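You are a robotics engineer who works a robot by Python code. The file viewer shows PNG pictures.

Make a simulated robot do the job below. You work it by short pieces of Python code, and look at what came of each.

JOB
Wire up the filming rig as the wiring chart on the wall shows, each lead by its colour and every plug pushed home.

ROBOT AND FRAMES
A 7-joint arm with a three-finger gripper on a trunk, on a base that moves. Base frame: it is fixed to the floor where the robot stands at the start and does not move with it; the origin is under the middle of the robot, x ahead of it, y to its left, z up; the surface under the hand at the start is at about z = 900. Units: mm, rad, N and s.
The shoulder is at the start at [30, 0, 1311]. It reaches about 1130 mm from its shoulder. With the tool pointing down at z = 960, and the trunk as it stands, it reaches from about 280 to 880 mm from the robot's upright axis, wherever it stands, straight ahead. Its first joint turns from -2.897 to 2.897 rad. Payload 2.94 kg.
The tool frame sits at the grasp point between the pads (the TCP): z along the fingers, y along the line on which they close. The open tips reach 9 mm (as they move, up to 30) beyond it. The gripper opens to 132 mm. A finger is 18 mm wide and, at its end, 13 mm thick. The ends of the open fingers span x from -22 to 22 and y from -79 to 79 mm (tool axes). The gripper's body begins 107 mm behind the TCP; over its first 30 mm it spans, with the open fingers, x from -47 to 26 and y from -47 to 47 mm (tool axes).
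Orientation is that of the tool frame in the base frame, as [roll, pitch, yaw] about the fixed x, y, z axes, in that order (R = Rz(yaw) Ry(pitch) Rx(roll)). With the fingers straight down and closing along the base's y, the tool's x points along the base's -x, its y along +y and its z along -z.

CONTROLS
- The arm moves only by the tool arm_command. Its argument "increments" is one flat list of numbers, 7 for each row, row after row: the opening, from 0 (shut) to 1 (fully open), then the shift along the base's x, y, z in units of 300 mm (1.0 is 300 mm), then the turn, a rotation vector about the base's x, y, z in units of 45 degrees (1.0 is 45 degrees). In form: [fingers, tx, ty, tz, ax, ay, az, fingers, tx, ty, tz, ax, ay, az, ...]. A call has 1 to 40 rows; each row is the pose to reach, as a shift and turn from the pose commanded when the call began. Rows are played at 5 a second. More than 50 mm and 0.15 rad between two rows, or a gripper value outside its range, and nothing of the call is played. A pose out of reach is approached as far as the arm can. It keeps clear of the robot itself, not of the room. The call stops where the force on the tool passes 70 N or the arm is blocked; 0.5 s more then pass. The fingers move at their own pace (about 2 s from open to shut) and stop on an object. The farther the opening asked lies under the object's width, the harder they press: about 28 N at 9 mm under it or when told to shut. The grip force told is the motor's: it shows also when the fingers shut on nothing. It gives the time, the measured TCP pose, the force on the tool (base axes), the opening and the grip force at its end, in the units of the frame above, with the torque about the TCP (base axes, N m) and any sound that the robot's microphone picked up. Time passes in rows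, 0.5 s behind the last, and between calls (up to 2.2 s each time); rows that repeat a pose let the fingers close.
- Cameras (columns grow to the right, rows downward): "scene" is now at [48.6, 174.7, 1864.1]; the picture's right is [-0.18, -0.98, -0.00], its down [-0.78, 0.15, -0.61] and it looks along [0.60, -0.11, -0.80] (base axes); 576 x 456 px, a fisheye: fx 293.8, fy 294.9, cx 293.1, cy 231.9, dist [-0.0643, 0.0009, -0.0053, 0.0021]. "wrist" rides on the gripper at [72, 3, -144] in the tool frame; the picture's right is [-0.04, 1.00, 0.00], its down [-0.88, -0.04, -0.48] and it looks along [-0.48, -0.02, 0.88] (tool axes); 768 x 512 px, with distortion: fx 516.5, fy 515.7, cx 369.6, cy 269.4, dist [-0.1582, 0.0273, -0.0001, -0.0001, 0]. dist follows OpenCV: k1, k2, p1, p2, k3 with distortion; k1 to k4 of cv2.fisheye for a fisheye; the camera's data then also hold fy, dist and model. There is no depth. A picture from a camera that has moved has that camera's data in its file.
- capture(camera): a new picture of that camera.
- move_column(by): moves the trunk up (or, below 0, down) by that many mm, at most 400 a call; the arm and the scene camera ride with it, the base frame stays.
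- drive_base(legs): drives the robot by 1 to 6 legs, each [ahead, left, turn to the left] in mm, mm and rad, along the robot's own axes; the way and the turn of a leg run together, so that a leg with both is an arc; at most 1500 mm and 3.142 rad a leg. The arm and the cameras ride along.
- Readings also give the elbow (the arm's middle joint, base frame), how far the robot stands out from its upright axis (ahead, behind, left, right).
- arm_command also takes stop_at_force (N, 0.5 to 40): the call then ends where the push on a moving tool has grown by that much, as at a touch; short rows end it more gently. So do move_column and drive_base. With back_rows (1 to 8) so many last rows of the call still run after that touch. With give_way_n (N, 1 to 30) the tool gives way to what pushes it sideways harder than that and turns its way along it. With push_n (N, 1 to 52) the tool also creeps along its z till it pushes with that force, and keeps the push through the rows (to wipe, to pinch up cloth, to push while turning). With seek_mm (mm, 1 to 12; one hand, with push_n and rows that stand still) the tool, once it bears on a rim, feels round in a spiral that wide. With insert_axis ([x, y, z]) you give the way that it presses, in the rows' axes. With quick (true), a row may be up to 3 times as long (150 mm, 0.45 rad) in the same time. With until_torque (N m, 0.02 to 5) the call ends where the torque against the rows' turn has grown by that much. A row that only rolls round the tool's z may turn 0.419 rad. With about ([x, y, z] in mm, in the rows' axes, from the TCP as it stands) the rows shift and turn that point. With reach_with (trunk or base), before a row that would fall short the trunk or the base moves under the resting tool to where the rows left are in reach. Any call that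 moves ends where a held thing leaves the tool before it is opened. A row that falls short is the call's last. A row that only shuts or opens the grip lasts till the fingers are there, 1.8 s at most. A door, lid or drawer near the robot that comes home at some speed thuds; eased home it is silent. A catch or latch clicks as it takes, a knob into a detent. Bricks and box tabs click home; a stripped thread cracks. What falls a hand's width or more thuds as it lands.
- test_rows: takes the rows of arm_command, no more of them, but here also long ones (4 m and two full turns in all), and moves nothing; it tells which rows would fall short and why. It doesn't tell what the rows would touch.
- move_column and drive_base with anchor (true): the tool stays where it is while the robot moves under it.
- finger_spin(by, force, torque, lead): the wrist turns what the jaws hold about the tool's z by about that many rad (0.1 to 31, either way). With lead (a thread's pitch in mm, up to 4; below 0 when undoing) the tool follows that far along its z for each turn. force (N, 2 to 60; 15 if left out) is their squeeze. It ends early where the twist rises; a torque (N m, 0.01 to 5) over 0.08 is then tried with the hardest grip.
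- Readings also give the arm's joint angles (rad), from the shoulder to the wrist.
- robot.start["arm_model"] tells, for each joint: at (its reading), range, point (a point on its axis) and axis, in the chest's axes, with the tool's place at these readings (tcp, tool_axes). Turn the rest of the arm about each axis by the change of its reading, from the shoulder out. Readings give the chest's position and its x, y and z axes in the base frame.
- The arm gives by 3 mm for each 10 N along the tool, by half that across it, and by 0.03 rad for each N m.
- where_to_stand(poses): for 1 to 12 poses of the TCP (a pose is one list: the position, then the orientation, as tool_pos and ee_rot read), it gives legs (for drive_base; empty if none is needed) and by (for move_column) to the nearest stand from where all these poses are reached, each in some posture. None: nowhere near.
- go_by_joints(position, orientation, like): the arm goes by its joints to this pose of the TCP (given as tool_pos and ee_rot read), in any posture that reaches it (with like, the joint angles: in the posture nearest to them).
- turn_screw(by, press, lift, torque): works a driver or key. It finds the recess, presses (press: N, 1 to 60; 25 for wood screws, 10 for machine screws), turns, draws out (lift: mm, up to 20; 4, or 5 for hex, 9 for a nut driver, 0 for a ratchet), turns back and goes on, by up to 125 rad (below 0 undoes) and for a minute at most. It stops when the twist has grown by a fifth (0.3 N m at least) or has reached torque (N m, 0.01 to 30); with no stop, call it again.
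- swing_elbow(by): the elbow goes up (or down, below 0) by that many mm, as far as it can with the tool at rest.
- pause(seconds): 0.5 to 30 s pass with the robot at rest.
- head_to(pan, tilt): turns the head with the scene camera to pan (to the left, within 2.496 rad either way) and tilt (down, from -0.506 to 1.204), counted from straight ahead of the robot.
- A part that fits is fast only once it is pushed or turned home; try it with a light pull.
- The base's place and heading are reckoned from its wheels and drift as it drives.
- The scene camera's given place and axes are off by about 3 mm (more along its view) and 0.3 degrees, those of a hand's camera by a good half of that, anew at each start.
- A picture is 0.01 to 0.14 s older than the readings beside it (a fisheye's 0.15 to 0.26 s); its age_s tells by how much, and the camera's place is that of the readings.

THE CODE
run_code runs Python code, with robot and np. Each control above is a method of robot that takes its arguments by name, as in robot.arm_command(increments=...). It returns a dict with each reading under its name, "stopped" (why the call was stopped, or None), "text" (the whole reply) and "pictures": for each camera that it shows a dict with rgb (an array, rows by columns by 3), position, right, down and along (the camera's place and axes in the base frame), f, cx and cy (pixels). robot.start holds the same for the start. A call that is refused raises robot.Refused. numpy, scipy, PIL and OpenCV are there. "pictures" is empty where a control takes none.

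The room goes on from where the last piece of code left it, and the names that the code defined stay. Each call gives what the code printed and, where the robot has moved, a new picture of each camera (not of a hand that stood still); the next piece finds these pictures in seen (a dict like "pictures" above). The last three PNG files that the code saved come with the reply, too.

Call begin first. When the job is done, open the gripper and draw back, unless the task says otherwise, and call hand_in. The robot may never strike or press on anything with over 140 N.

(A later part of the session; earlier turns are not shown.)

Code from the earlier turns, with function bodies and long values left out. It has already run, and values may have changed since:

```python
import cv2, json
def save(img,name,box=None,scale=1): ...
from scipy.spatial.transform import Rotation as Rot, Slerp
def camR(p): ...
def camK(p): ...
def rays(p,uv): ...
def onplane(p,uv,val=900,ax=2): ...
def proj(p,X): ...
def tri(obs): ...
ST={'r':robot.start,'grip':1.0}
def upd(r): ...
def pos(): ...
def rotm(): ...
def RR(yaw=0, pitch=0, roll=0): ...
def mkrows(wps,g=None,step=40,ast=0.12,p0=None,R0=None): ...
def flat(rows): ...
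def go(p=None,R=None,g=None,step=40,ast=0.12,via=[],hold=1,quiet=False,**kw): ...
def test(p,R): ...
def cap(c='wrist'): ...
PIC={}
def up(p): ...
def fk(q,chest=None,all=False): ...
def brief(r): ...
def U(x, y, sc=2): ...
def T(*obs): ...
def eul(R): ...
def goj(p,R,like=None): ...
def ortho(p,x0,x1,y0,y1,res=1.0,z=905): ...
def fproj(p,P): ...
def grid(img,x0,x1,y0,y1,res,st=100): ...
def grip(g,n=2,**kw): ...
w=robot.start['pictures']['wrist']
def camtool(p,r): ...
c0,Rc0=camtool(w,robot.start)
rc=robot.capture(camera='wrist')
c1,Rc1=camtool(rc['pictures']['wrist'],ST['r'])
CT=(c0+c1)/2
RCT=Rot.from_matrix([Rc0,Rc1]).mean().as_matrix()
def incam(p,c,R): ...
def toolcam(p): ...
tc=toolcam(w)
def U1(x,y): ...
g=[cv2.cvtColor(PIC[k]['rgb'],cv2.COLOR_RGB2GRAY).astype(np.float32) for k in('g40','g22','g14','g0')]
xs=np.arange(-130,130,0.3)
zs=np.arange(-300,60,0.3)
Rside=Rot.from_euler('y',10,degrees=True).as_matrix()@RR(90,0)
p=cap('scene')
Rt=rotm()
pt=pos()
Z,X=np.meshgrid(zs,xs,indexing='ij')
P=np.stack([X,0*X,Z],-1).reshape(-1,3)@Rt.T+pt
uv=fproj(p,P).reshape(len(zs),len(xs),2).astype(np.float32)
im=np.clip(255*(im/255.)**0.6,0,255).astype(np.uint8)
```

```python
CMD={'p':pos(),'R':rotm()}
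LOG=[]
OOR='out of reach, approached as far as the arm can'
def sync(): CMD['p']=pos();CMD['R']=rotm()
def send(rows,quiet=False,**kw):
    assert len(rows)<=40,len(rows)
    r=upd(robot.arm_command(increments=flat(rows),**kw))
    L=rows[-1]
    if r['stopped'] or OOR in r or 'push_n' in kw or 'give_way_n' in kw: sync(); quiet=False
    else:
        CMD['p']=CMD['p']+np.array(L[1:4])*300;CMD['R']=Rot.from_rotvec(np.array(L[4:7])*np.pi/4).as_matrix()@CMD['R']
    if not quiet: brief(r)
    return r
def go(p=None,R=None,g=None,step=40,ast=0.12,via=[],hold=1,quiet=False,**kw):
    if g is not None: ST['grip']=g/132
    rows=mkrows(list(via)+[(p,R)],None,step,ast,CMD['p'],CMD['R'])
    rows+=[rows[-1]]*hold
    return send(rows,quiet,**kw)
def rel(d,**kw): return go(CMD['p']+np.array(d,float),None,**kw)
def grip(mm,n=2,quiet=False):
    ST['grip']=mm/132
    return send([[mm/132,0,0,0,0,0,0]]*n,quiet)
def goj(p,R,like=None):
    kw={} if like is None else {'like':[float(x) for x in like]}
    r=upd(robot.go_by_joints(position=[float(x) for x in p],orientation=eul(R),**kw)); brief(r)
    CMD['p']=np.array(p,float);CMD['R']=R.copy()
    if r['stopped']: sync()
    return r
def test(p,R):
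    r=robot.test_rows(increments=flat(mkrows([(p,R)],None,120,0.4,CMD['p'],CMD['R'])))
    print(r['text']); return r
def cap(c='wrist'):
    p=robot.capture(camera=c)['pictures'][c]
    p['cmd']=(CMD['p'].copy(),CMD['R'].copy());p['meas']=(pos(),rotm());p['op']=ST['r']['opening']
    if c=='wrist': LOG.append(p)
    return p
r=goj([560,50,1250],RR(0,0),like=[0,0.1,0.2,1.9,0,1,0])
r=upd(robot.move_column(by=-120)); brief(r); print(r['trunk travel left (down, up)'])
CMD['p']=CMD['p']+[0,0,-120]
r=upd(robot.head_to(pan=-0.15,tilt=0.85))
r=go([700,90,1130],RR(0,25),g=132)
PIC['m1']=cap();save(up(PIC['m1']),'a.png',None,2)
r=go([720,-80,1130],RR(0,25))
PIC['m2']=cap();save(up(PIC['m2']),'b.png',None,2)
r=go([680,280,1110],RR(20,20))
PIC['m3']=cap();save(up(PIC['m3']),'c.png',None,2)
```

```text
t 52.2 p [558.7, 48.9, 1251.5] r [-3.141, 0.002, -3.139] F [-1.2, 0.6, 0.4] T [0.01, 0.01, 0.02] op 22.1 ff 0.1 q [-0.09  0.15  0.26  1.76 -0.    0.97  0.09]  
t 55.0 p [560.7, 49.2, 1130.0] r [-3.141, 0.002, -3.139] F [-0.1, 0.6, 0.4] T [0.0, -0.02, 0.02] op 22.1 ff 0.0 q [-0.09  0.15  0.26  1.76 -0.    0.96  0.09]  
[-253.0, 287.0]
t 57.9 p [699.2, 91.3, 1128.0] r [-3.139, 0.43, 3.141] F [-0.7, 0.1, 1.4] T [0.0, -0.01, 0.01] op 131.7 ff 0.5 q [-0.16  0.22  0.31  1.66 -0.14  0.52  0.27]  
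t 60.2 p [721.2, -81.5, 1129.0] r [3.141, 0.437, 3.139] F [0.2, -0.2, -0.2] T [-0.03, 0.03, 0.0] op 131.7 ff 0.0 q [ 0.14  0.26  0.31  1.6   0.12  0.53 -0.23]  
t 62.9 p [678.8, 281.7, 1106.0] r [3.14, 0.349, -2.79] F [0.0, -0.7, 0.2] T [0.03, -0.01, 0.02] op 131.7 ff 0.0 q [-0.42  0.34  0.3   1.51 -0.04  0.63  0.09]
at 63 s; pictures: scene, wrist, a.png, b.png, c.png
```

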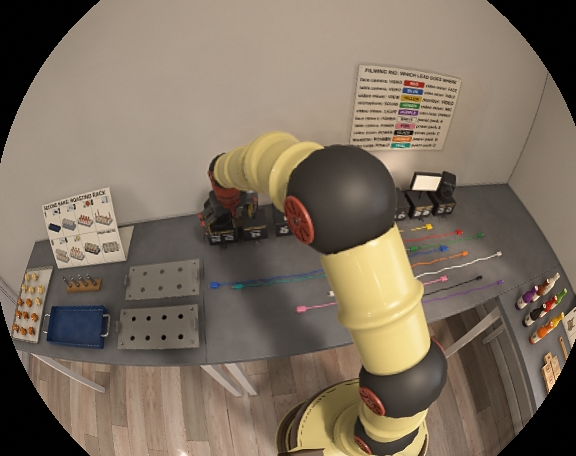

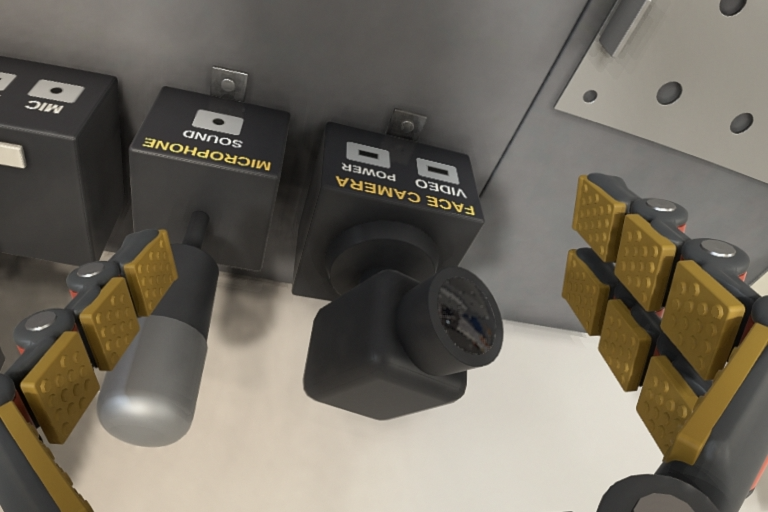

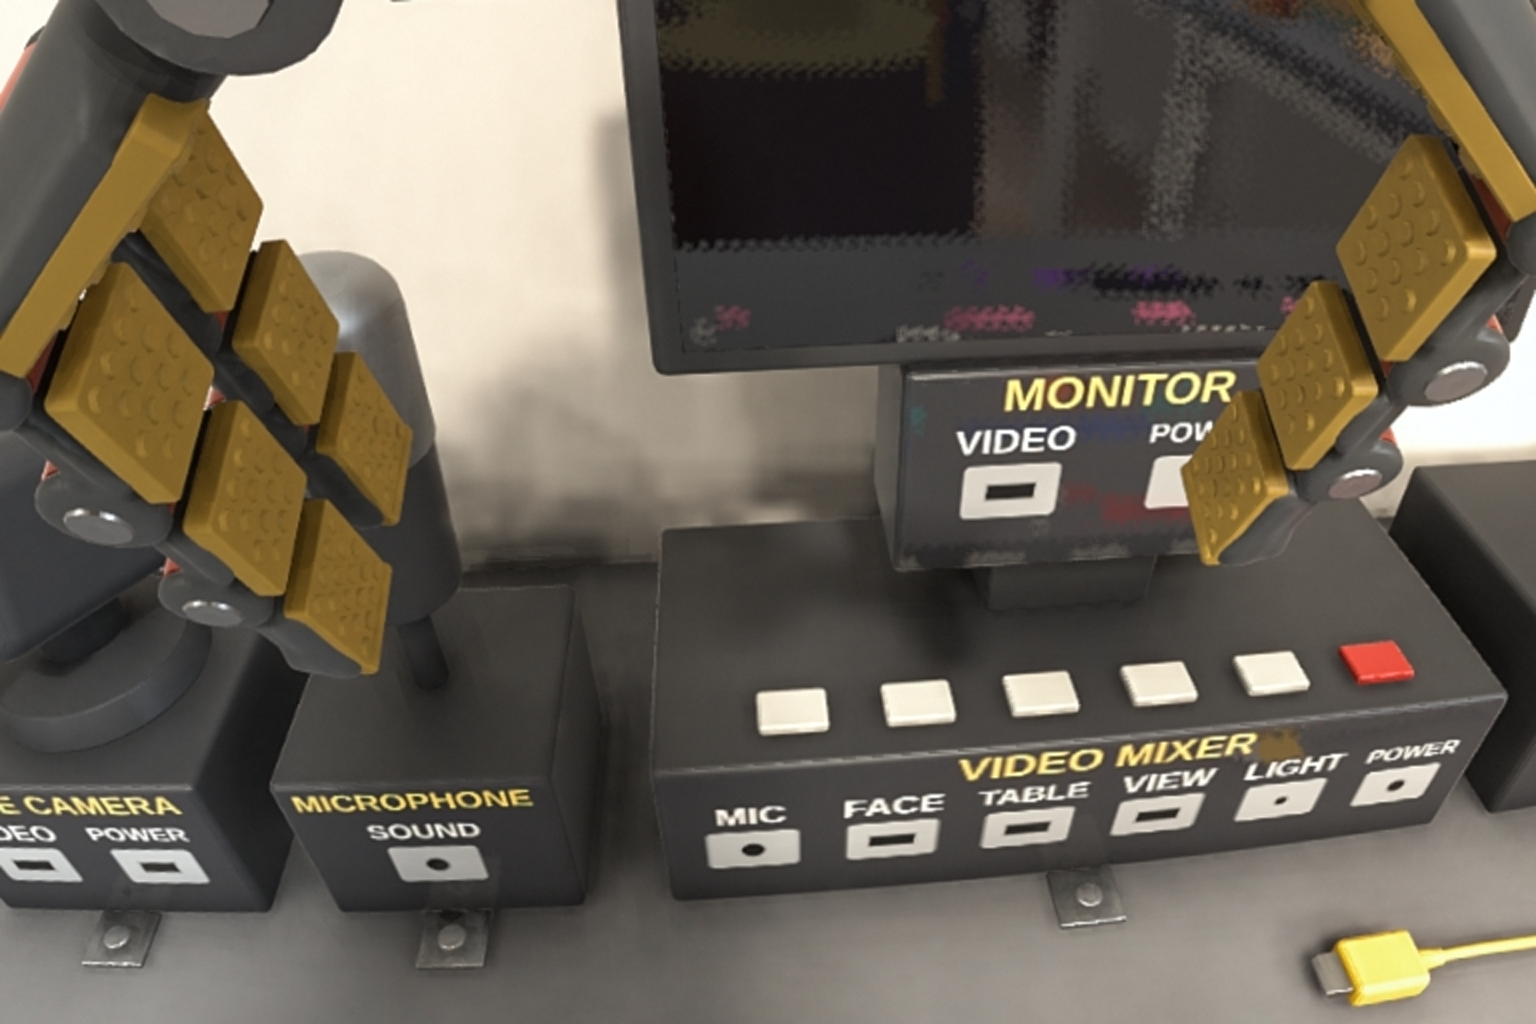

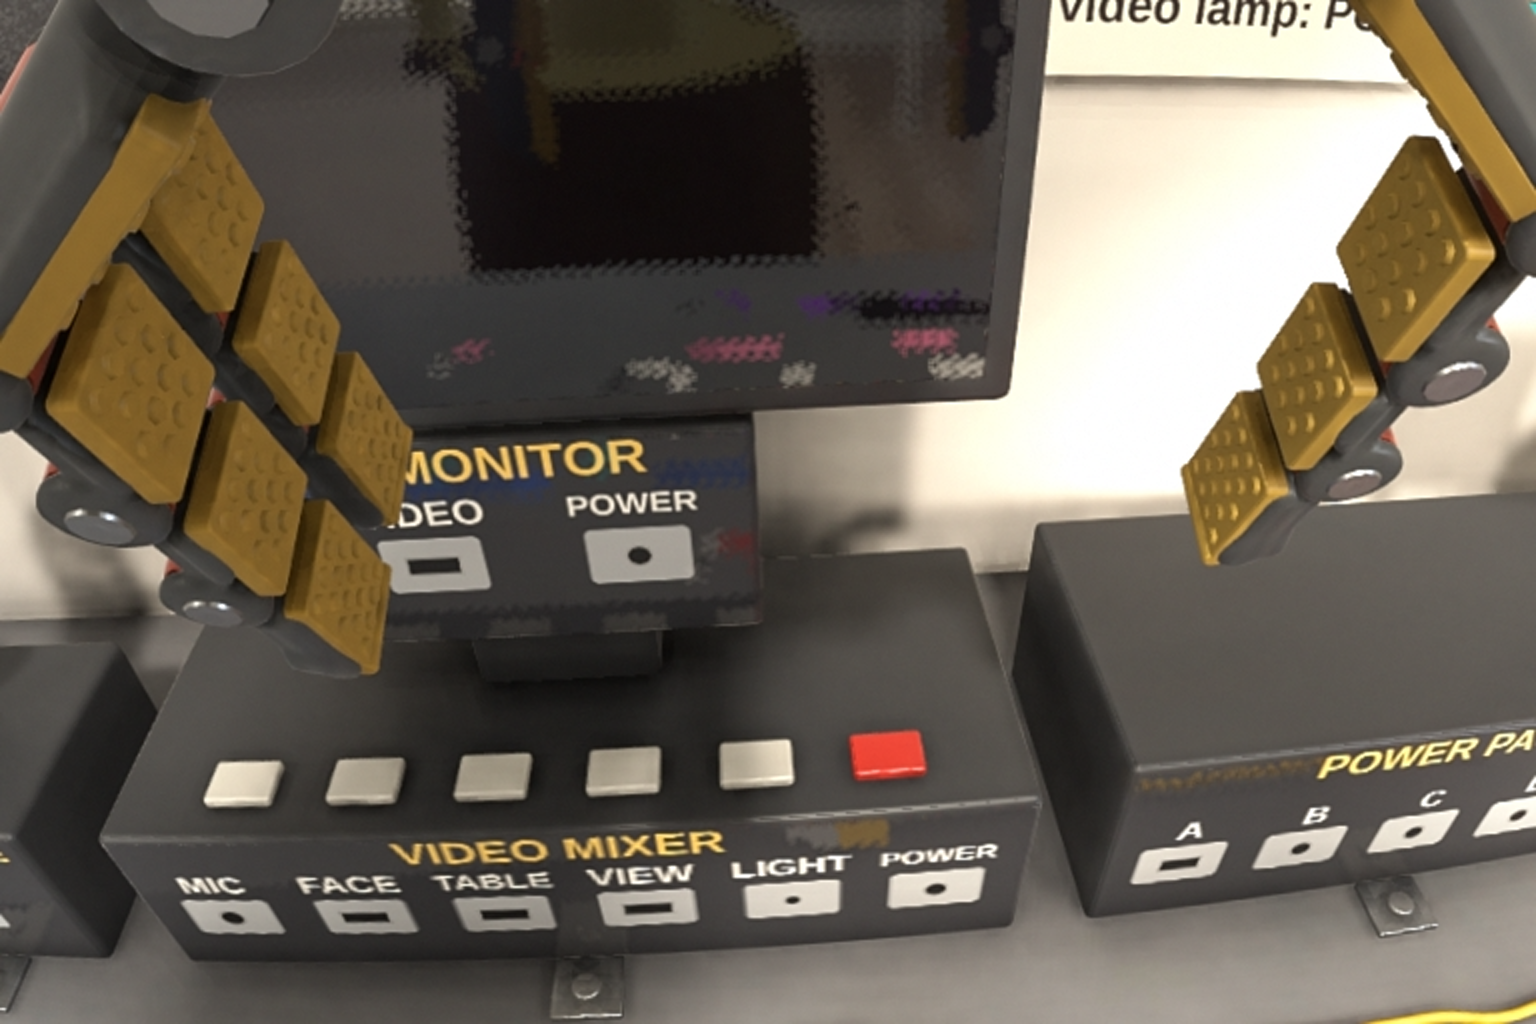

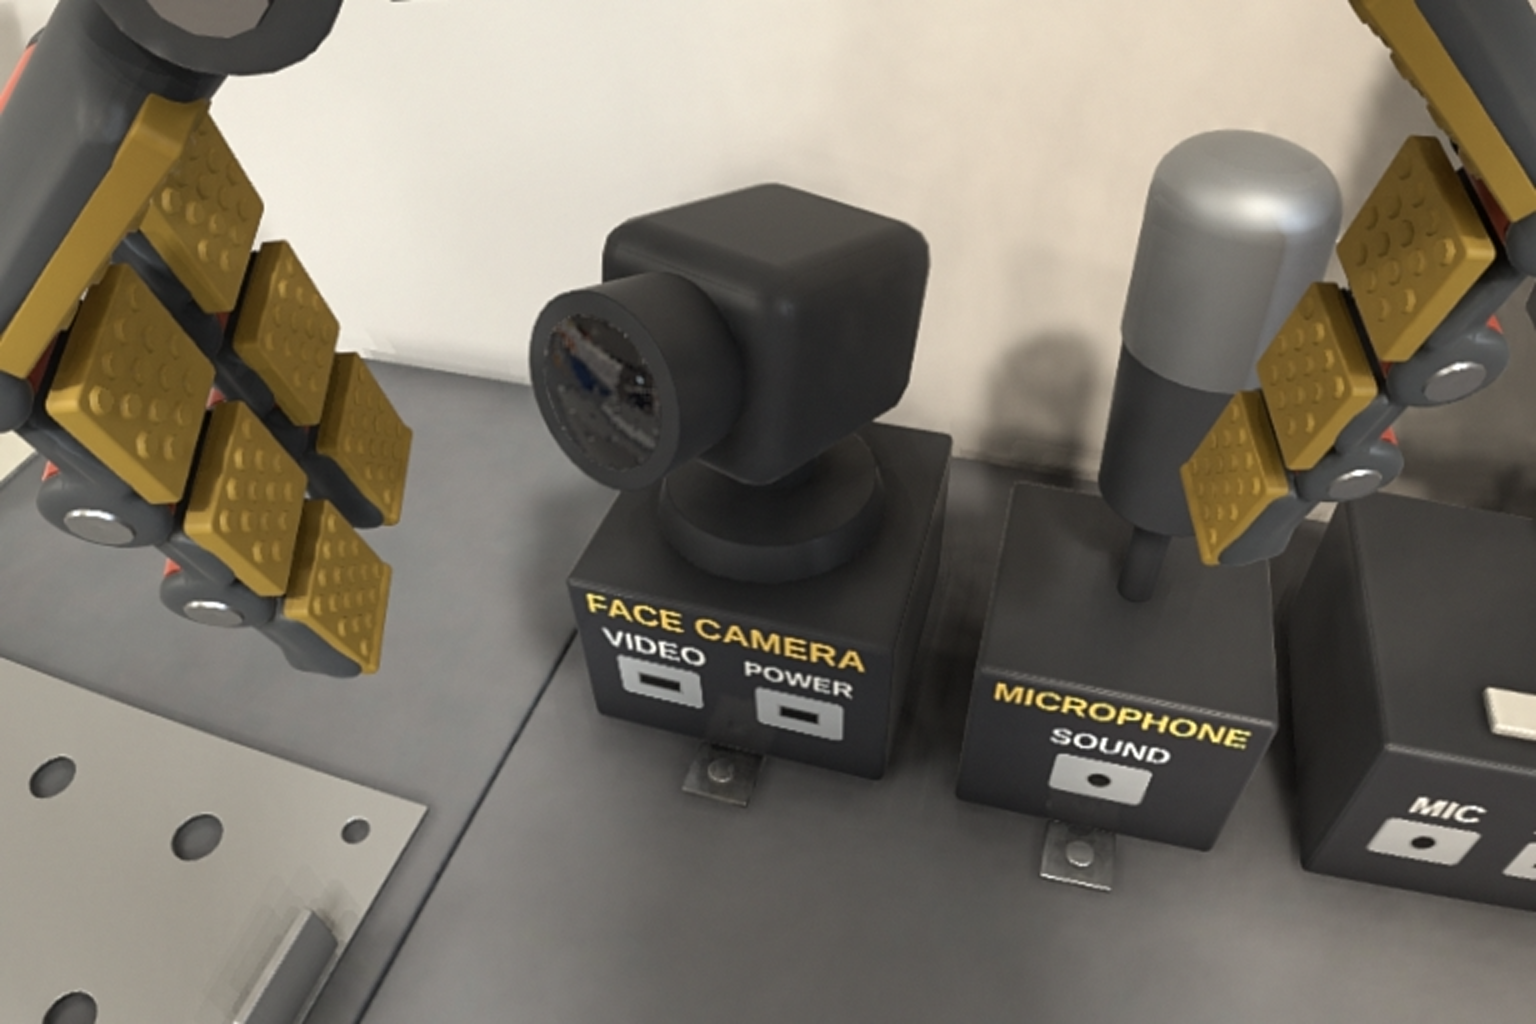

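```python
from scipy.optimize import least_squares
from scipy import ndimage as ndi
def xline(y): return 772.8-0.0245*y
SOCK={'FC_V':360,'FC_P':314,'SOUND':209.7,'MIC':105,'FACE':58.3,'TABLE':12.3,'VIEW':-33.8,'LIGHT':-79.5,'MX_P':-125.5,'A':-207.7,'B':-251.7,'C':-295.8,'D':-339.8,'E':-383.8,'DIM':-463.9,'L_P':-509.9,'TC_V':-598,'TC_P':-646}
SOCK={k:np.array([xline(y),y,933.]) for k,y in SOCK.items()}
SOCK['MON_V']=np.array([823,20.6,1037.9]);SOCK['MON_P']=np.array([824.5,-38,1037.9])
def findhole(p,X,win=14):
    uv=fproj(p,X)[0]
    if not(20<uv[0]<748 and 20<uv[1]<492): return None
    g=cv2.cvtColor(p['rgb'],cv2.COLOR_RGB2GRAY).astype(np.float32)
    u0,v0=int(uv[0]),int(uv[1]);W=50
    x0,y0=max(0,u0-W),max(0,v0-W);sub=g[y0:v0+W,x0:u0+W];col=p['rgb'][y0:v0+W,x0:u0+W].astype(int)
    sat=col.max(2)-col.min(2)
    m=(sub>115)&(sat<45)
    lab,n=ndi.label(m);best=None
    for i in range(1,n+1):
        mi=lab==i;f=ndi.binary_fill_holes(mi)
        if f.sum()<250 or f.sum()-mi.sum()<6: continue
        hl,hn=ndi.label(f&~mi)
        if hn!=1: continue
        if f[0].any() or f[-1].any() or f[:,0].any() or f[:,-1].any(): continue
        h=ndi.binary_dilation(hl==1,iterations=2)
        lev=np.median(sub[ndi.binary_erosion(mi)]) if ndi.binary_erosion(mi).any() else 200
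        wgt=np.clip(lev-sub-10,0,None)*h
        cy,cx=ndi.center_of_mass(wgt);py,px=ndi.center_of_mass(f)
        if np.hypot(cx-px,cy-py)>1.5: continue
        d=np.hypot(cx+x0-uv[0],cy+y0-uv[1])
        if d<win and(best is None or d<best[0]): best=(d,np.array([cx+x0,cy+y0]))
    return None if best is None else best[1]
PIC['w0']=robot.start['pictures']['wrist']
keys=['w0','s1','s2','s3','s4','s5','o1','o2','o3','o4','o5','m1','m2','m3','g40']
OBS=[(k,n,uv) for k in keys for n in SOCK for uv in [findhole(PIC[k],SOCK[n])] if uv is not None]
names=list(SOCK)
print({n:sum(o[1]==n for o in OBS) for n in names})
def adj(p,dt,dr,bt,br):
    R=camR(p);q=dict(p)
    R2=Rot.from_rotvec(dr).as_matrix()@R@Rot.from_rotvec(br).as_matrix()
    return incam(p,np.array(p['position'])+dt+R@bt,R2)
def resid(v):
    X=v[:60].reshape(20,3);bt=v[60:63];br=v[63:66];D=v[66:].reshape(-1,6)
    cams={k:adj(PIC[k],D[i,:3],D[i,3:],bt,br) for i,k in enumerate(keys)}
    out=[(fproj(cams[k],X[names.index(n)])[0]-uv)/0.3 for k,n,uv in OBS]
    return np.concatenate(out+[bt/1.5,br/0.003,(D/np.array([.7]*3+[.002]*3)).ravel(),(X-np.array([SOCK[n] for n in names])).ravel()/10])
v0=np.r_[np.array([SOCK[n] for n in names]).ravel(),np.zeros(6+6*len(keys))]
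sol=least_squares(resid,v0,loss='soft_l1')
v=sol.x
for i,n in enumerate(names): SOCK[n]=v[3*i:3*i+3].copy();print(n,SOCK[n])
print('bias',v[60:63],v[63:66]*1000,'rms px',np.sqrt(np.mean(resid(v)[:2*len(OBS)]**2))*0.3)
print(v[66:].reshape(-1,6)*[1,1,1,1000,1000,1000])
print('lens',T(('s5',(588,120)),('o1',(440,103)),('m3',(603,389))),'top',T(('o1',(440,17)),('m3',(583,290))))
print('screenBL',T(('m1',(657,373)),('s4',(810,2))) )
```

```text
{'FC_V': 5, 'FC_P': 6, 'SOUND': 7, 'MIC': 8, 'FACE': 6, 'TABLE': 5, 'VIEW': 7, 'LIGHT': 7, 'MX_P': 8, 'A': 6, 'B': 4, 'C': 4, 'D': 6, 'E': 6, 'DIM': 2, 'L_P': 5, 'TC_V': 3, 'TC_P': 2, 'MON_V': 5, 'MON_P': 4}
FC_V [760.86 359.06 932.44]
FC_P [762.23 309.04 932.44]
SOUND [764.88 209.09 932.7 ]
MIC [767.81 104.05 932.79]
FACE [769.19  58.02 932.76]
TABLE [770.47  12.08 932.8 ]
VIEW [771.68 -33.9  932.92]
LIGHT [772.94 -79.99 932.96]
MX_P [ 774.32 -126.07  932.91]
A [ 776.62 -208.18  933.04]
B [ 777.82 -252.23  933.1 ]
C [ 779.03 -296.26  933.16]
D [ 780.18 -340.28  933.28]
E [ 781.48 -384.28  933.25]
DIM [ 783.58 -465.18  933.48]
L_P [ 785.07 -511.32  933.42]
TC_V [ 787.7  -596.76  933.38]
TC_P [ 788.82 -646.38  933.74]
MON_V [ 820.27   20.62 1037.92]
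MON_P [ 822.03  -39.38 1037.98]
bias [ 0.3  -0.87 -1.54] [-1.3  -3.45 -2.14] rms px 0.040850551645356115
[[ 0.25 -0.01 -0.01 -0.57 -1.12  0.64]
 [-0.11 -0.55 -0.23 -0.49  0.62 -1.04]
 [ 0.33  0.43 -0.13  0.93 -0.18 -0.99]
 [-0.11  0.39 -0.27  0.41  0.71  0.44]
 [-0.95  0.47 -0.32 -0.53  1.48  0.47]
 [ 0.4  -0.08 -0.45  0.02  0.24  0.26]
 [-0.19  0.03  0.3  -0.01 -0.25 -0.19]
 [-0.06 -0.16  0.19 -1.19 -0.31 -0.17]
 [-0.02  0.15 -0.12  0.55  0.42  0.04]
 [-0.15 -0.04  0.03 -0.23  0.46  0.38]
 [ 0.11  0.24  0.09  1.29 -0.7   0.32]
 [ 0.17 -0.1   0.27 -0.72 -0.75  0.57]
 [ 0.01 -0.31  0.44  0.1  -0.34 -0.49]
 [ 0.07 -0.49  0.21 -1.05 -0.48 -0.17]
 [ 0.1   0.08 -0.02  0.73 -0.5  -0.66]]
lens (array([ 752.51,  357.25, 1064.5 ]), array([1.06, 0.67, 1.15])) top (array([ 740.  ,  349.13, 1099.01]), array([6.84, 7.96]))
screenBL (array([ 835.44,  133.12, 1077.44]), array([12.38, 13.26]))
at 63 s; pictures: none, as the robot has not moved
```

```python
BT=v[60:63].copy();BR=v[63:66].copy();YAW0=1.59
r=go([640,-70,1010],RR(0,40),via=[([600,200,1120],RR(0,20))],g=80)
PIC['p1']=cap()
r=go([671,-60,975],RR(91.6,12),via=[([650,-70,1030],RR(30,15))])
PIC['p2']=cap()
r=go([600,-120,975],RR(91.6,12))
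PIC['p3']=cap()
for k,f in (('p1','a.png'),('p2','b.png'),('p3','c.png')):
    save(up(PIC[k]),f,(184,150,584,512),3)
```

```text
t 65.8 p [639.7, -68.1, 1010.2] r [-3.138, 0.693, 3.14] F [0.0, -0.1, 0.7] T [-0.02, 0.0, 0.0] op 79.9 ff 0.0 q [ 0.16  0.12  0.57  1.94 -0.51 -0.21  0.38]  
t 69.7 p [670.0, -59.4, 974.8] r [3.141, 0.212, -1.541] F [-0.4, 0.1, -0.7] T [0.0, -0.05, -0.02] op 79.9 ff 0.1 q [ 0.18  0.8  -0.19  1.74 -2.86 -0.85  1.16]  
t 71.4 p [600.8, -118.5, 975.9] r [3.14, 0.216, -1.544] F [0.8, -0.8, -1.2] T [0.0, -0.01, -0.04] op 79.9 ff 0.1 q [ 0.3   0.69 -0.14  1.89 -2.85 -0.79  1.03]
at 71 s; pictures: scene, wrist, a.png, b.png, c.png
```

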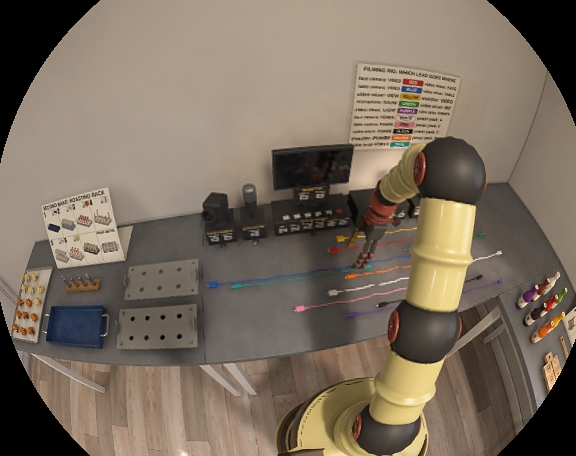

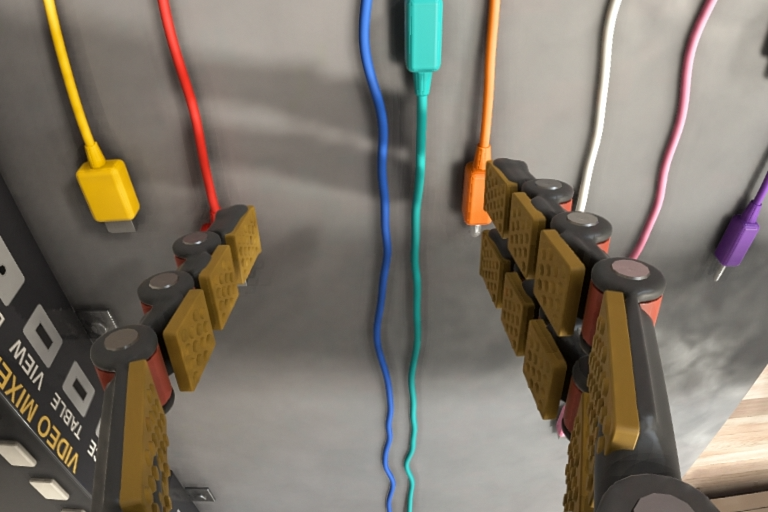

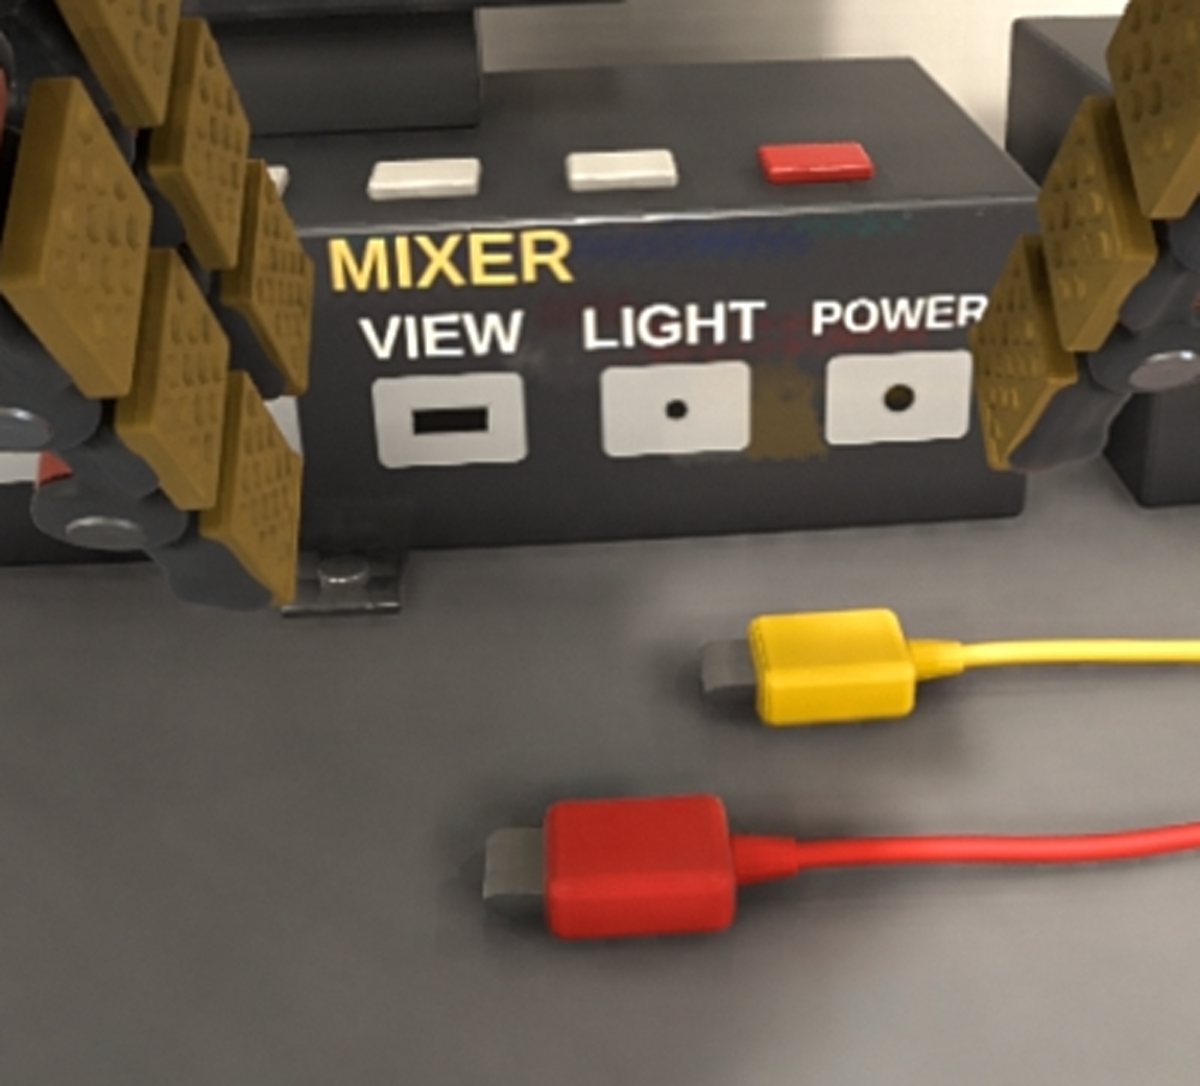

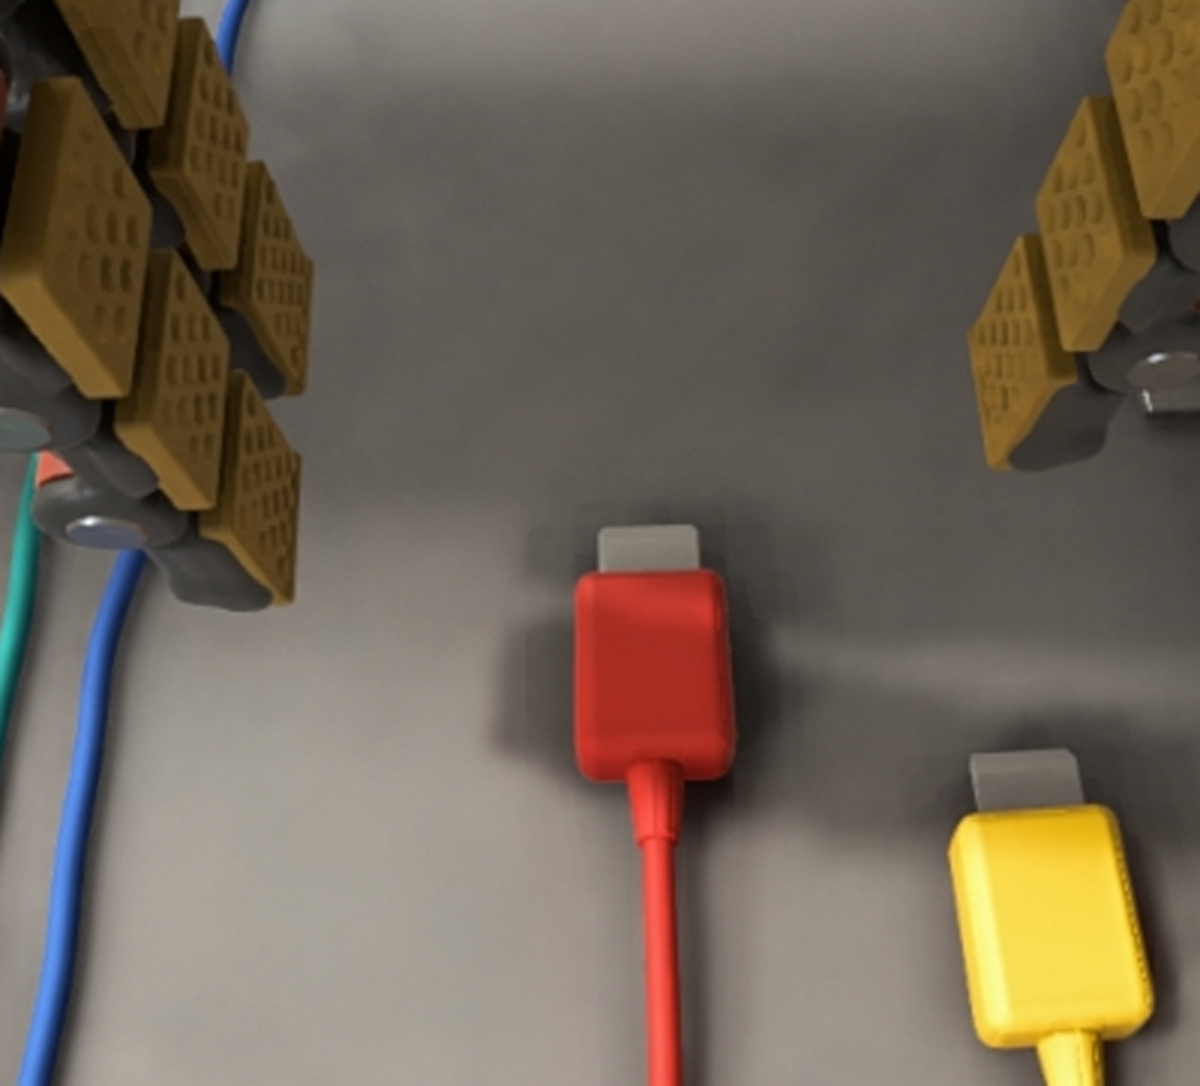

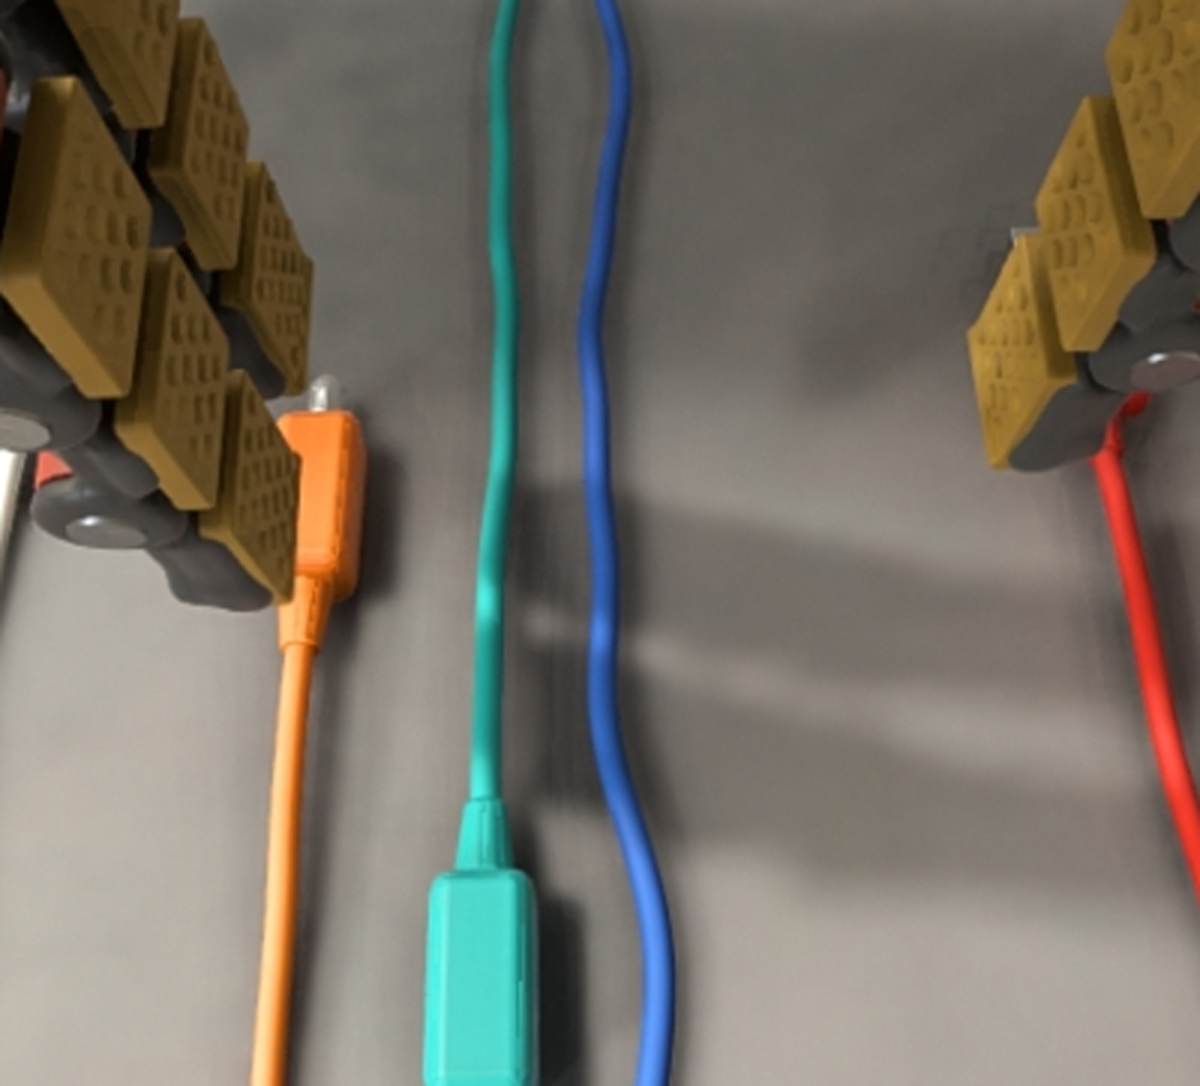

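```python
r=go([600,-100,1120],RR(60,5))
r=goj([600,-60,1120],RR(60,5),like=[0.1,0.3,0.2,1.7,0,0.9,-1.1])
# camera in tool, averaged
cs=[];Rs=[];cs2=[];Rs2=[]
for p in LOG:
    for (pp,Rt),a,b in ((p['meas'],cs,Rs),(p['cmd'],cs2,Rs2)):
        a.append(Rt.T@(np.array(p['position'])-pp));b.append(Rt.T@camR(p))
print(np.array(cs).mean(0),np.array(cs).std(0),np.array(cs2).mean(0),np.array(cs2).std(0))
def cam(p): return adj(p,np.zeros(3),np.zeros(3),BT,BR)
DIM={'hdmi':dict(L=28,W=21,H=12,r=2.5,tl=9,tw=14,th=4.5)}
CORN=np.array([[a,b,c] for a in(-1,1) for b in(-1,1) for c in(-1,1)],float)
def support(c,P,rad,n):
    uv=fproj(c,P);dep=np.linalg.norm(P-np.array(c['position']),axis=1)
    return (n@uv.T+c['f']*rad/dep*1.0).max(1)
def contour(c,P,rad,sp=1.5):
    a=np.linspace(0,2*np.pi,48,endpoint=False);uv=fproj(c,P);dep=np.linalg.norm(P-np.array(c['position']),axis=1)
    pts=(uv[:,None,:]+(c['f']*rad/dep)[:,None,None]*np.c_[np.cos(a),np.sin(a)][None]).reshape(-1,2)
    from scipy.spatial import ConvexHull
    h=pts[ConvexHull(pts).vertices];h=np.r_[h,h[:1]];sl=np.r_[0,np.cumsum(np.linalg.norm(np.diff(h,axis=0),axis=1))]
    t=np.arange(0,sl[-1],sp);q=np.c_[np.interp(t,sl,h[:,0]),np.interp(t,sl,h[:,1])]
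    i=np.clip(np.searchsorted(sl,t,side='right')-1,0,len(h)-2);d=h[i+1]-h[i];d/=np.linalg.norm(d,axis=1,keepdims=True)+1e-12
    n=np.c_[d[:,1],-d[:,0]]
    if np.mean(np.sum(n*(q-q.mean(0)),1))<0:n=-n
    return q,n
def chan(p,col):
    I=p['rgb'].astype(np.float32);g=I.mean(2)
    if col=='white': return g
    if col=='black': return -g*2
    d={'red':(1,-.5,-.5),'yellow':(.6,.4,-1),'green':(-.6,1,-.4),'blue':(-.7,-.3,1),'teal':(-1,.55,.45),'orange':(1,0,-1),'pink':(1,-1,0),'purple':(.3,-1,.7)}[col]
    return I@np.array(d,np.float32)
def edges(G,q,n,rng=4,thr=4):
    t=np.arange(-rng-1,rng+1.01,0.25);S=q[:,None,:]+t[None,:,None]*n[:,None,:]
    pr=ndi.map_coordinates(G,[S[...,1],S[...,0]],order=1,mode='nearest')
    gr=-ndi.gaussian_filter1d(pr,2.5,axis=1,order=1)*4
    gi=gr[:,4:-4];k=gi.argmax(1)+4;ii=np.arange(len(q));a,b,cc=gr[ii,k-1],gr[ii,k],gr[ii,k+1]
    off=t[k]+0.25*np.clip(0.5*(a-cc)/(a-2*b+cc-1e-9),-1,1)
    ok=(b>thr)&(k>4)&(k<len(t)-5)&(q[:,0]>3)&(q[:,0]<764)&(q[:,1]>3)&(q[:,1]<508)
    return q+n*off[:,None],ok
def Rz(a): return Rot.from_euler('z',a,degrees=True).as_matrix()
def bodypts(C,Rp,d): return C+(CORN*(np.array([d['L'],d['W'],d['H']])/2-d['r']))@Rp.T
def fitgen(views,col,x0,model,prior=None,rngs=(6,4,2.5,2)):
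    x=np.array(x0,float);Gs=[chan(c,col) for c in views]
    for rg in rngs:
        E=[]
        for c,G in zip(views,Gs):
            C,Rp,d=model(x);q,n=contour(c,bodypts(C,Rp,d),d['r']);e,ok=edges(G,q,n,rg)
            # leave out the cable's root
            rp=fproj(c,C+np.outer(np.linspace(-d['L']/2,-d['L']/2-14,15),Rp[:,0]));sc_=c['f']/np.linalg.norm(C-c['position'])
            ok&=np.linalg.norm(q[:,None]-rp[None],axis=2).min(1)>4.8*sc_
            E.append((e[ok],n[ok]))
        def f(x):
            C,Rp,d=model(x);P=bodypts(C,Rp,d)
            o=[(np.sum(e*n,1)-support(c,P,d['r'],n))/0.3 for c,(e,n) in zip(views,E)]
            if prior is not None:o.append((x-np.array(x0))/np.array(prior))
            return np.concatenate(o)
        so=least_squares(f,x,loss='cauchy',x_scale=1.0);x=so.x
    rs=f(x)[:sum(len(e) for e,n in E)]*0.3
    return x,np.median(np.abs(rs)),int((np.abs(rs)<0.6).sum()),len(rs)
def locate(p,names_=None):
    # refine a camera by the socket holes that it sees
    c=cam(p);ob=[(n,uv) for n in SOCK for uv in [findhole(c,SOCK[n],8)] if uv is not None]
    if not ob: return c
    f=lambda x:np.r_[np.concatenate([(fproj(adj(c,x[:3],x[3:],np.zeros(3),np.zeros(3)),SOCK[n])[0]-uv)/0.1 for n,uv in ob]),x[:3]/0.6,x[3:]/0.0015]
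    x=least_squares(f,np.zeros(6),x_scale=[1]*3+[.002]*3).x
    return adj(c,x[:3],x[3:],np.zeros(3),np.zeros(3))
mdl=lambda x:(x[:3],Rz(x[3]),dict(L=x[4],W=x[5],H=x[6],r=x[7]))
for col,c0,ks in (('red',[671,-68,908.5],['p1','p2','s3']),('yellow',[720,-104,908.5],['p1','p2','p3','s3'])):
    vs=[locate(PIC[k]) for k in ks]
    print(col,fitgen(vs,col,c0+[91.6,28,21,12,2.5],mdl,rngs=(10,6,4,2.5,2)))
```

```text
t 72.9 p [599.4, -112.2, 1022.9] r [-3.137, 0.206, -1.73] F [0.7, 0.2, -0.1] T [0.01, 0.02, 0.03] op 79.9 ff 0.0 q [ 0.29  0.6  -0.16  1.93 -2.86 -0.82  1.24]  {'out of reach, approached as far as the arm can': 'row 2 (row 2: joint 3, 5 at its end (1 is at the shoulder); short by 11.0 mm and 0.052 rad)'}
t 79.0 p [599.7, -59.6, 1119.7] r [-3.141, 0.091, -2.096] F [0.0, -1.1, -0.1] T [-0.03, 0.0, 0.01] op 79.9 ff 0.1 q [ 0.15  0.45 -0.23  1.92  0.1   0.96 -1.25]  
[  72.09    2.91 -144.3 ] [1.43 0.76 0.57] [  72.16    3.64 -143.34] [1.29 1.31 1.24]
red (array([670.69, -68.61, 906.98,  91.32,  26.73,  20.88,  11.  ,   2.17]), np.float64(0.1694753910831679), 310, 358)
yellow (array([ 719.51, -104.58,  907.02,   92.05,   26.67,   20.64,   10.87,    2.07]), np.float64(0.2525820041978477), 354, 457)
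at 79 s; pictures: scene, wrist
```

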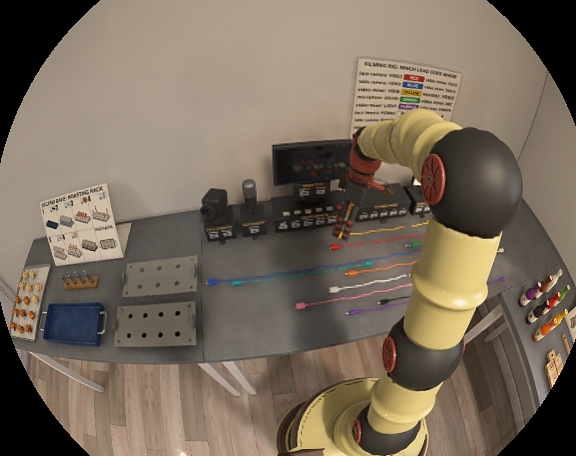

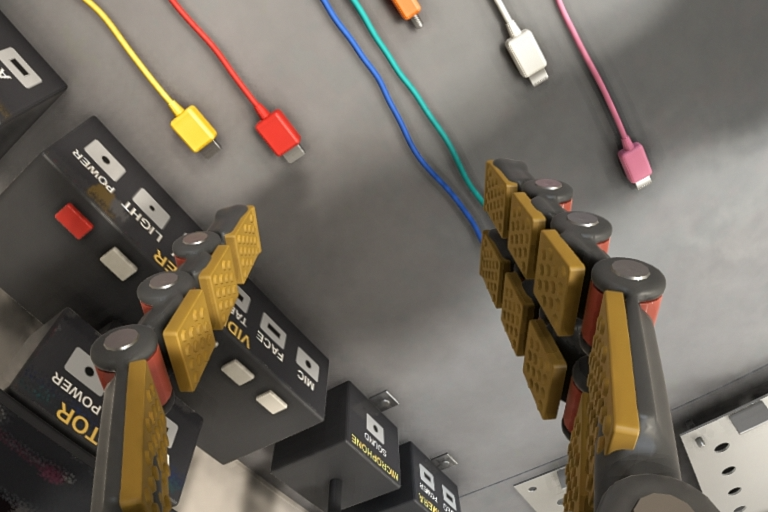

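```python
RCT=Rot.from_matrix(Rs).mean().as_matrix();CT0=np.array([72.1,2.9,-144.2])
CT=CT0+RCT@BT;RCT0=RCT.copy();RCT=RCT0@Rot.from_rotvec(BR).as_matrix()
print(CT);tc=toolcam(w)
print('rear tip',onplane(tc,U1(366.7,350),22,0),'single',onplane(tc,U1(434.4,312.2),9,0))
print('open rear',onplane(tc,(578,176),22,0),'open single',onplane(tc,(164,230),9,0))
DIM={'hdmi':dict(L=26.7,W=20.8,H=11,r=2.2,tl=9,tw=14,th=4.5)}
TIPZ=29.;ZT=901.5
def grasp_pose(C,yaw,d,th,m,h0=0.7):
    R=RR(yaw,th);u=Rz(yaw)[:,0]
    fc=R@np.array([-22,0,TIPZ]);lo=R@np.array([22,0,TIPZ])
    p=np.array(C,float)+u*(d['L']/2-m-fc@u)
    p[2]=C[2]-d['H']/2+h0-lo[2]
    return p,R
p,R=grasp_pose([500,330,907],91.6,DIM['hdmi'],5,3,0);print(p)
r=go(p+[0,0,8],R,g=32,via=[(p+[0,0,100],R)],hold=3)
for i in range(14):
    r=rel([0,0,-1],hold=2,quiet=True);print(CMD['p'][2],r['tool_pos'],r.get('mean force'),r['wrist_force'])
    if r['wrist_force'][2]>3.5:break
r=rel([0,0,30])
```

```text
[  73.58    3.26 -145.14]
rear tip [[22.   10.95 27.32]] single [[  9.   -13.32  27.65]]
open rear [[22.   65.69  6.43]] open single [[  9.   -67.78   6.19]]
[500.39 315.91 932.31]
t 82.5 p [500.4, 315.5, 938.5] r [-3.142, 0.083, -1.546] F [-0.5, -0.2, 0.1] T [0.01, -0.01, -0.02] op 31.5 ff 0.0 q [-0.56  0.57 -0.    1.96  0.13  0.57 -1.15]  {'mean force': [0.11, 0.07, -0.55]}
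939.3070725851092 [500.6, 315.5, 938.0] [0.23, -0.31, 0.1] [0.1, 0.4, 0.4]
938.3070725851092 [500.5, 315.4, 938.0] [0.01, -0.32, 0.17] [0.4, 0.0, -0.4]
937.3070725851092 [501.2, 316.4, 937.3] [0.03, -0.43, 0.1] [0.0, -0.2, 0.6]
936.3070725851092 [501.5, 315.3, 935.4] [0.26, -0.09, -0.04] [0.9, 1.0, 0.5]
935.3070725851092 [499.3, 316.4, 935.6] [-0.28, 0.02, -0.08] [0.5, -0.1, 0.8]
934.3070725851092 [499.8, 315.9, 934.0] [-0.1, 0.06, -0.12] [-0.3, -0.1, -0.6]
933.3070725851092 [499.4, 316.8, 932.1] [-0.25, -0.31, 0.28] [0.8, 0.3, 0.5]
932.3070725851092 [499.9, 317.0, 932.1] [0.21, 0.23, 0.28] [0.3, 0.3, 0.2]
931.3070725851092 [500.1, 316.2, 930.9] [0.22, -0.6, 1.2] [0.8, -0.9, 3.1]
930.3070725851092 [500.1, 316.3, 930.8] [0.06, -1.16, 4.16] [0.3, -1.7, 5.2]
t 90.5 p [501.2, 315.4, 958.1] r [-3.141, 0.084, -1.544] F [0.1, -0.9, 0.4] T [-0.02, 0.0, 0.0] op 31.5 ff 0.1 q [-0.56  0.54 -0.01  1.96  0.13  0.61 -1.14]
at 91 s; pictures: scene, wrist
```

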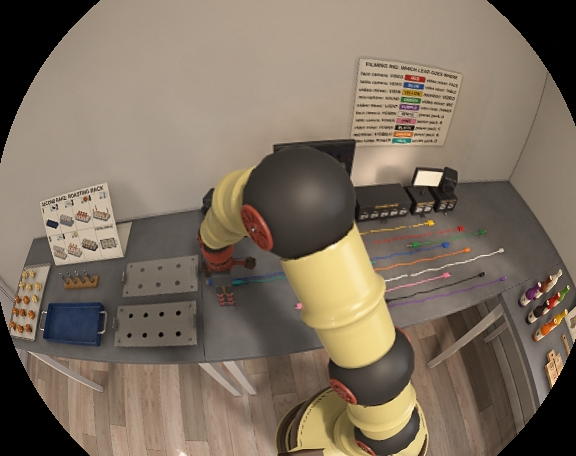

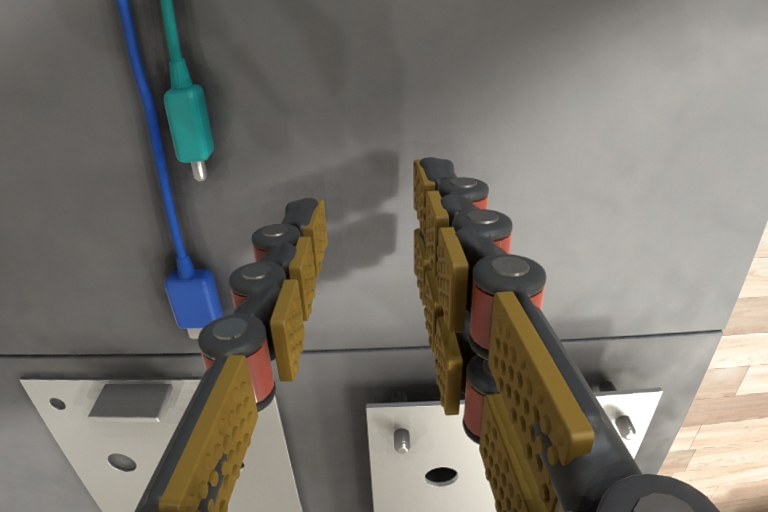

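```python
TIPZ=28.6
CT=CT+[0,1.1,0]
def camcmd(p,key='cmd'):
    pp,Rt=p[key];return incam(p,pp+Rt@CT,Rt@RCT)
def tippts(C,Rp,d):
    a=d['L']/2
    if 'tw' in d: return C+(np.array([a+d['tl']/2,0,0])+CORN*np.array([d['tl'],d['tw'],d['th']])/2)@Rp.T
    an=np.linspace(0,2*np.pi,16,endpoint=False)
    return C+np.array([[x,d['td']/2*np.cos(t),d['td']/2*np.sin(t)] for x in(a,a+d['tl']) for t in an])@Rp.T
def view(c,X,half=(70,70),sc=5,draw=[],gamma=1):
    # upright enlarged crop round the 3-D point X, with point sets drawn
    u,v=fproj(c,X)[0];u=int(np.clip(u,half[0],768-half[0]));v=int(np.clip(v,half[1],512-half[1]))
    x0,y0=u-half[0],v-half[1];im=cv2.resize(c['rgb'][y0:v+half[1],x0:u+half[0]],None,fx=sc,fy=sc,interpolation=cv2.INTER_CUBIC)
    if gamma!=1: im=np.clip(255*(im/255.)**gamma,0,255).astype(np.uint8)
    for q,colr in draw:
        for a in np.atleast_2d(q): cv2.circle(im,tuple(int(round(t)) for t in((a-[x0,y0]+.5)*sc-.5)),1,colr,-1)
    return np.ascontiguousarray(im[::-1,::-1])
def plugdraw(c,C,Rp,d):
    return [(contour(c,bodypts(C,Rp,d),d['r'],3)[0],(0,255,255)),(contour(c,tippts(C,Rp,d),0.01,2.5)[0],(255,0,255))]
def lookplug(col,kind,C,yaw,rngs=(12,8,4,2.5,2),name='a.png',free=False):
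    p=cap();c=camcmd(p);d=DIM[kind]
    x,e,ng,nt=fitgen([c],col,[C[0],C[1],ZT+d['H']/2,yaw],lambda x:(x[:3],Rz(x[3]),d),prior=[10,10,3 if free else .05,10],rngs=rngs)
    print('plug',x,'err',round(e,2),ng,nt)
    if name: save(view(c,x[:3],(90,80),4,plugdraw(c,x[:3],Rz(x[3]),d)),name)
    return x[:3],x[3],p
C=np.array([584,372,907.]);yaw=91.6
p,R=grasp_pose(C,yaw,DIM['hdmi'],5,3)
r=go(p+[0,0,22],R,g=40,hold=3)
C,yaw,pp=lookplug('blue','hdmi',C,yaw)
lookplug('blue','hdmi',C,yaw,name=None,free=True);
```

```text
t 91.8 p [583.9, 358.4, 953.1] r [3.14, 0.084, -1.546] F [0.2, -0.5, 0.7] T [-0.02, -0.02, 0.03] op 39.6 ff 0.0 q [-0.54  0.72 -0.05  1.68  0.11  0.74 -1.13]  {'mean force': [0.76, 0.02, -0.08]}
plug [583.27 370.86 907.    91.03] err 0.19 114 123
plug [583.25 370.24 908.1   91.85] err 0.1 115 124
at 92 s; pictures: scene, wrist, a.png
```

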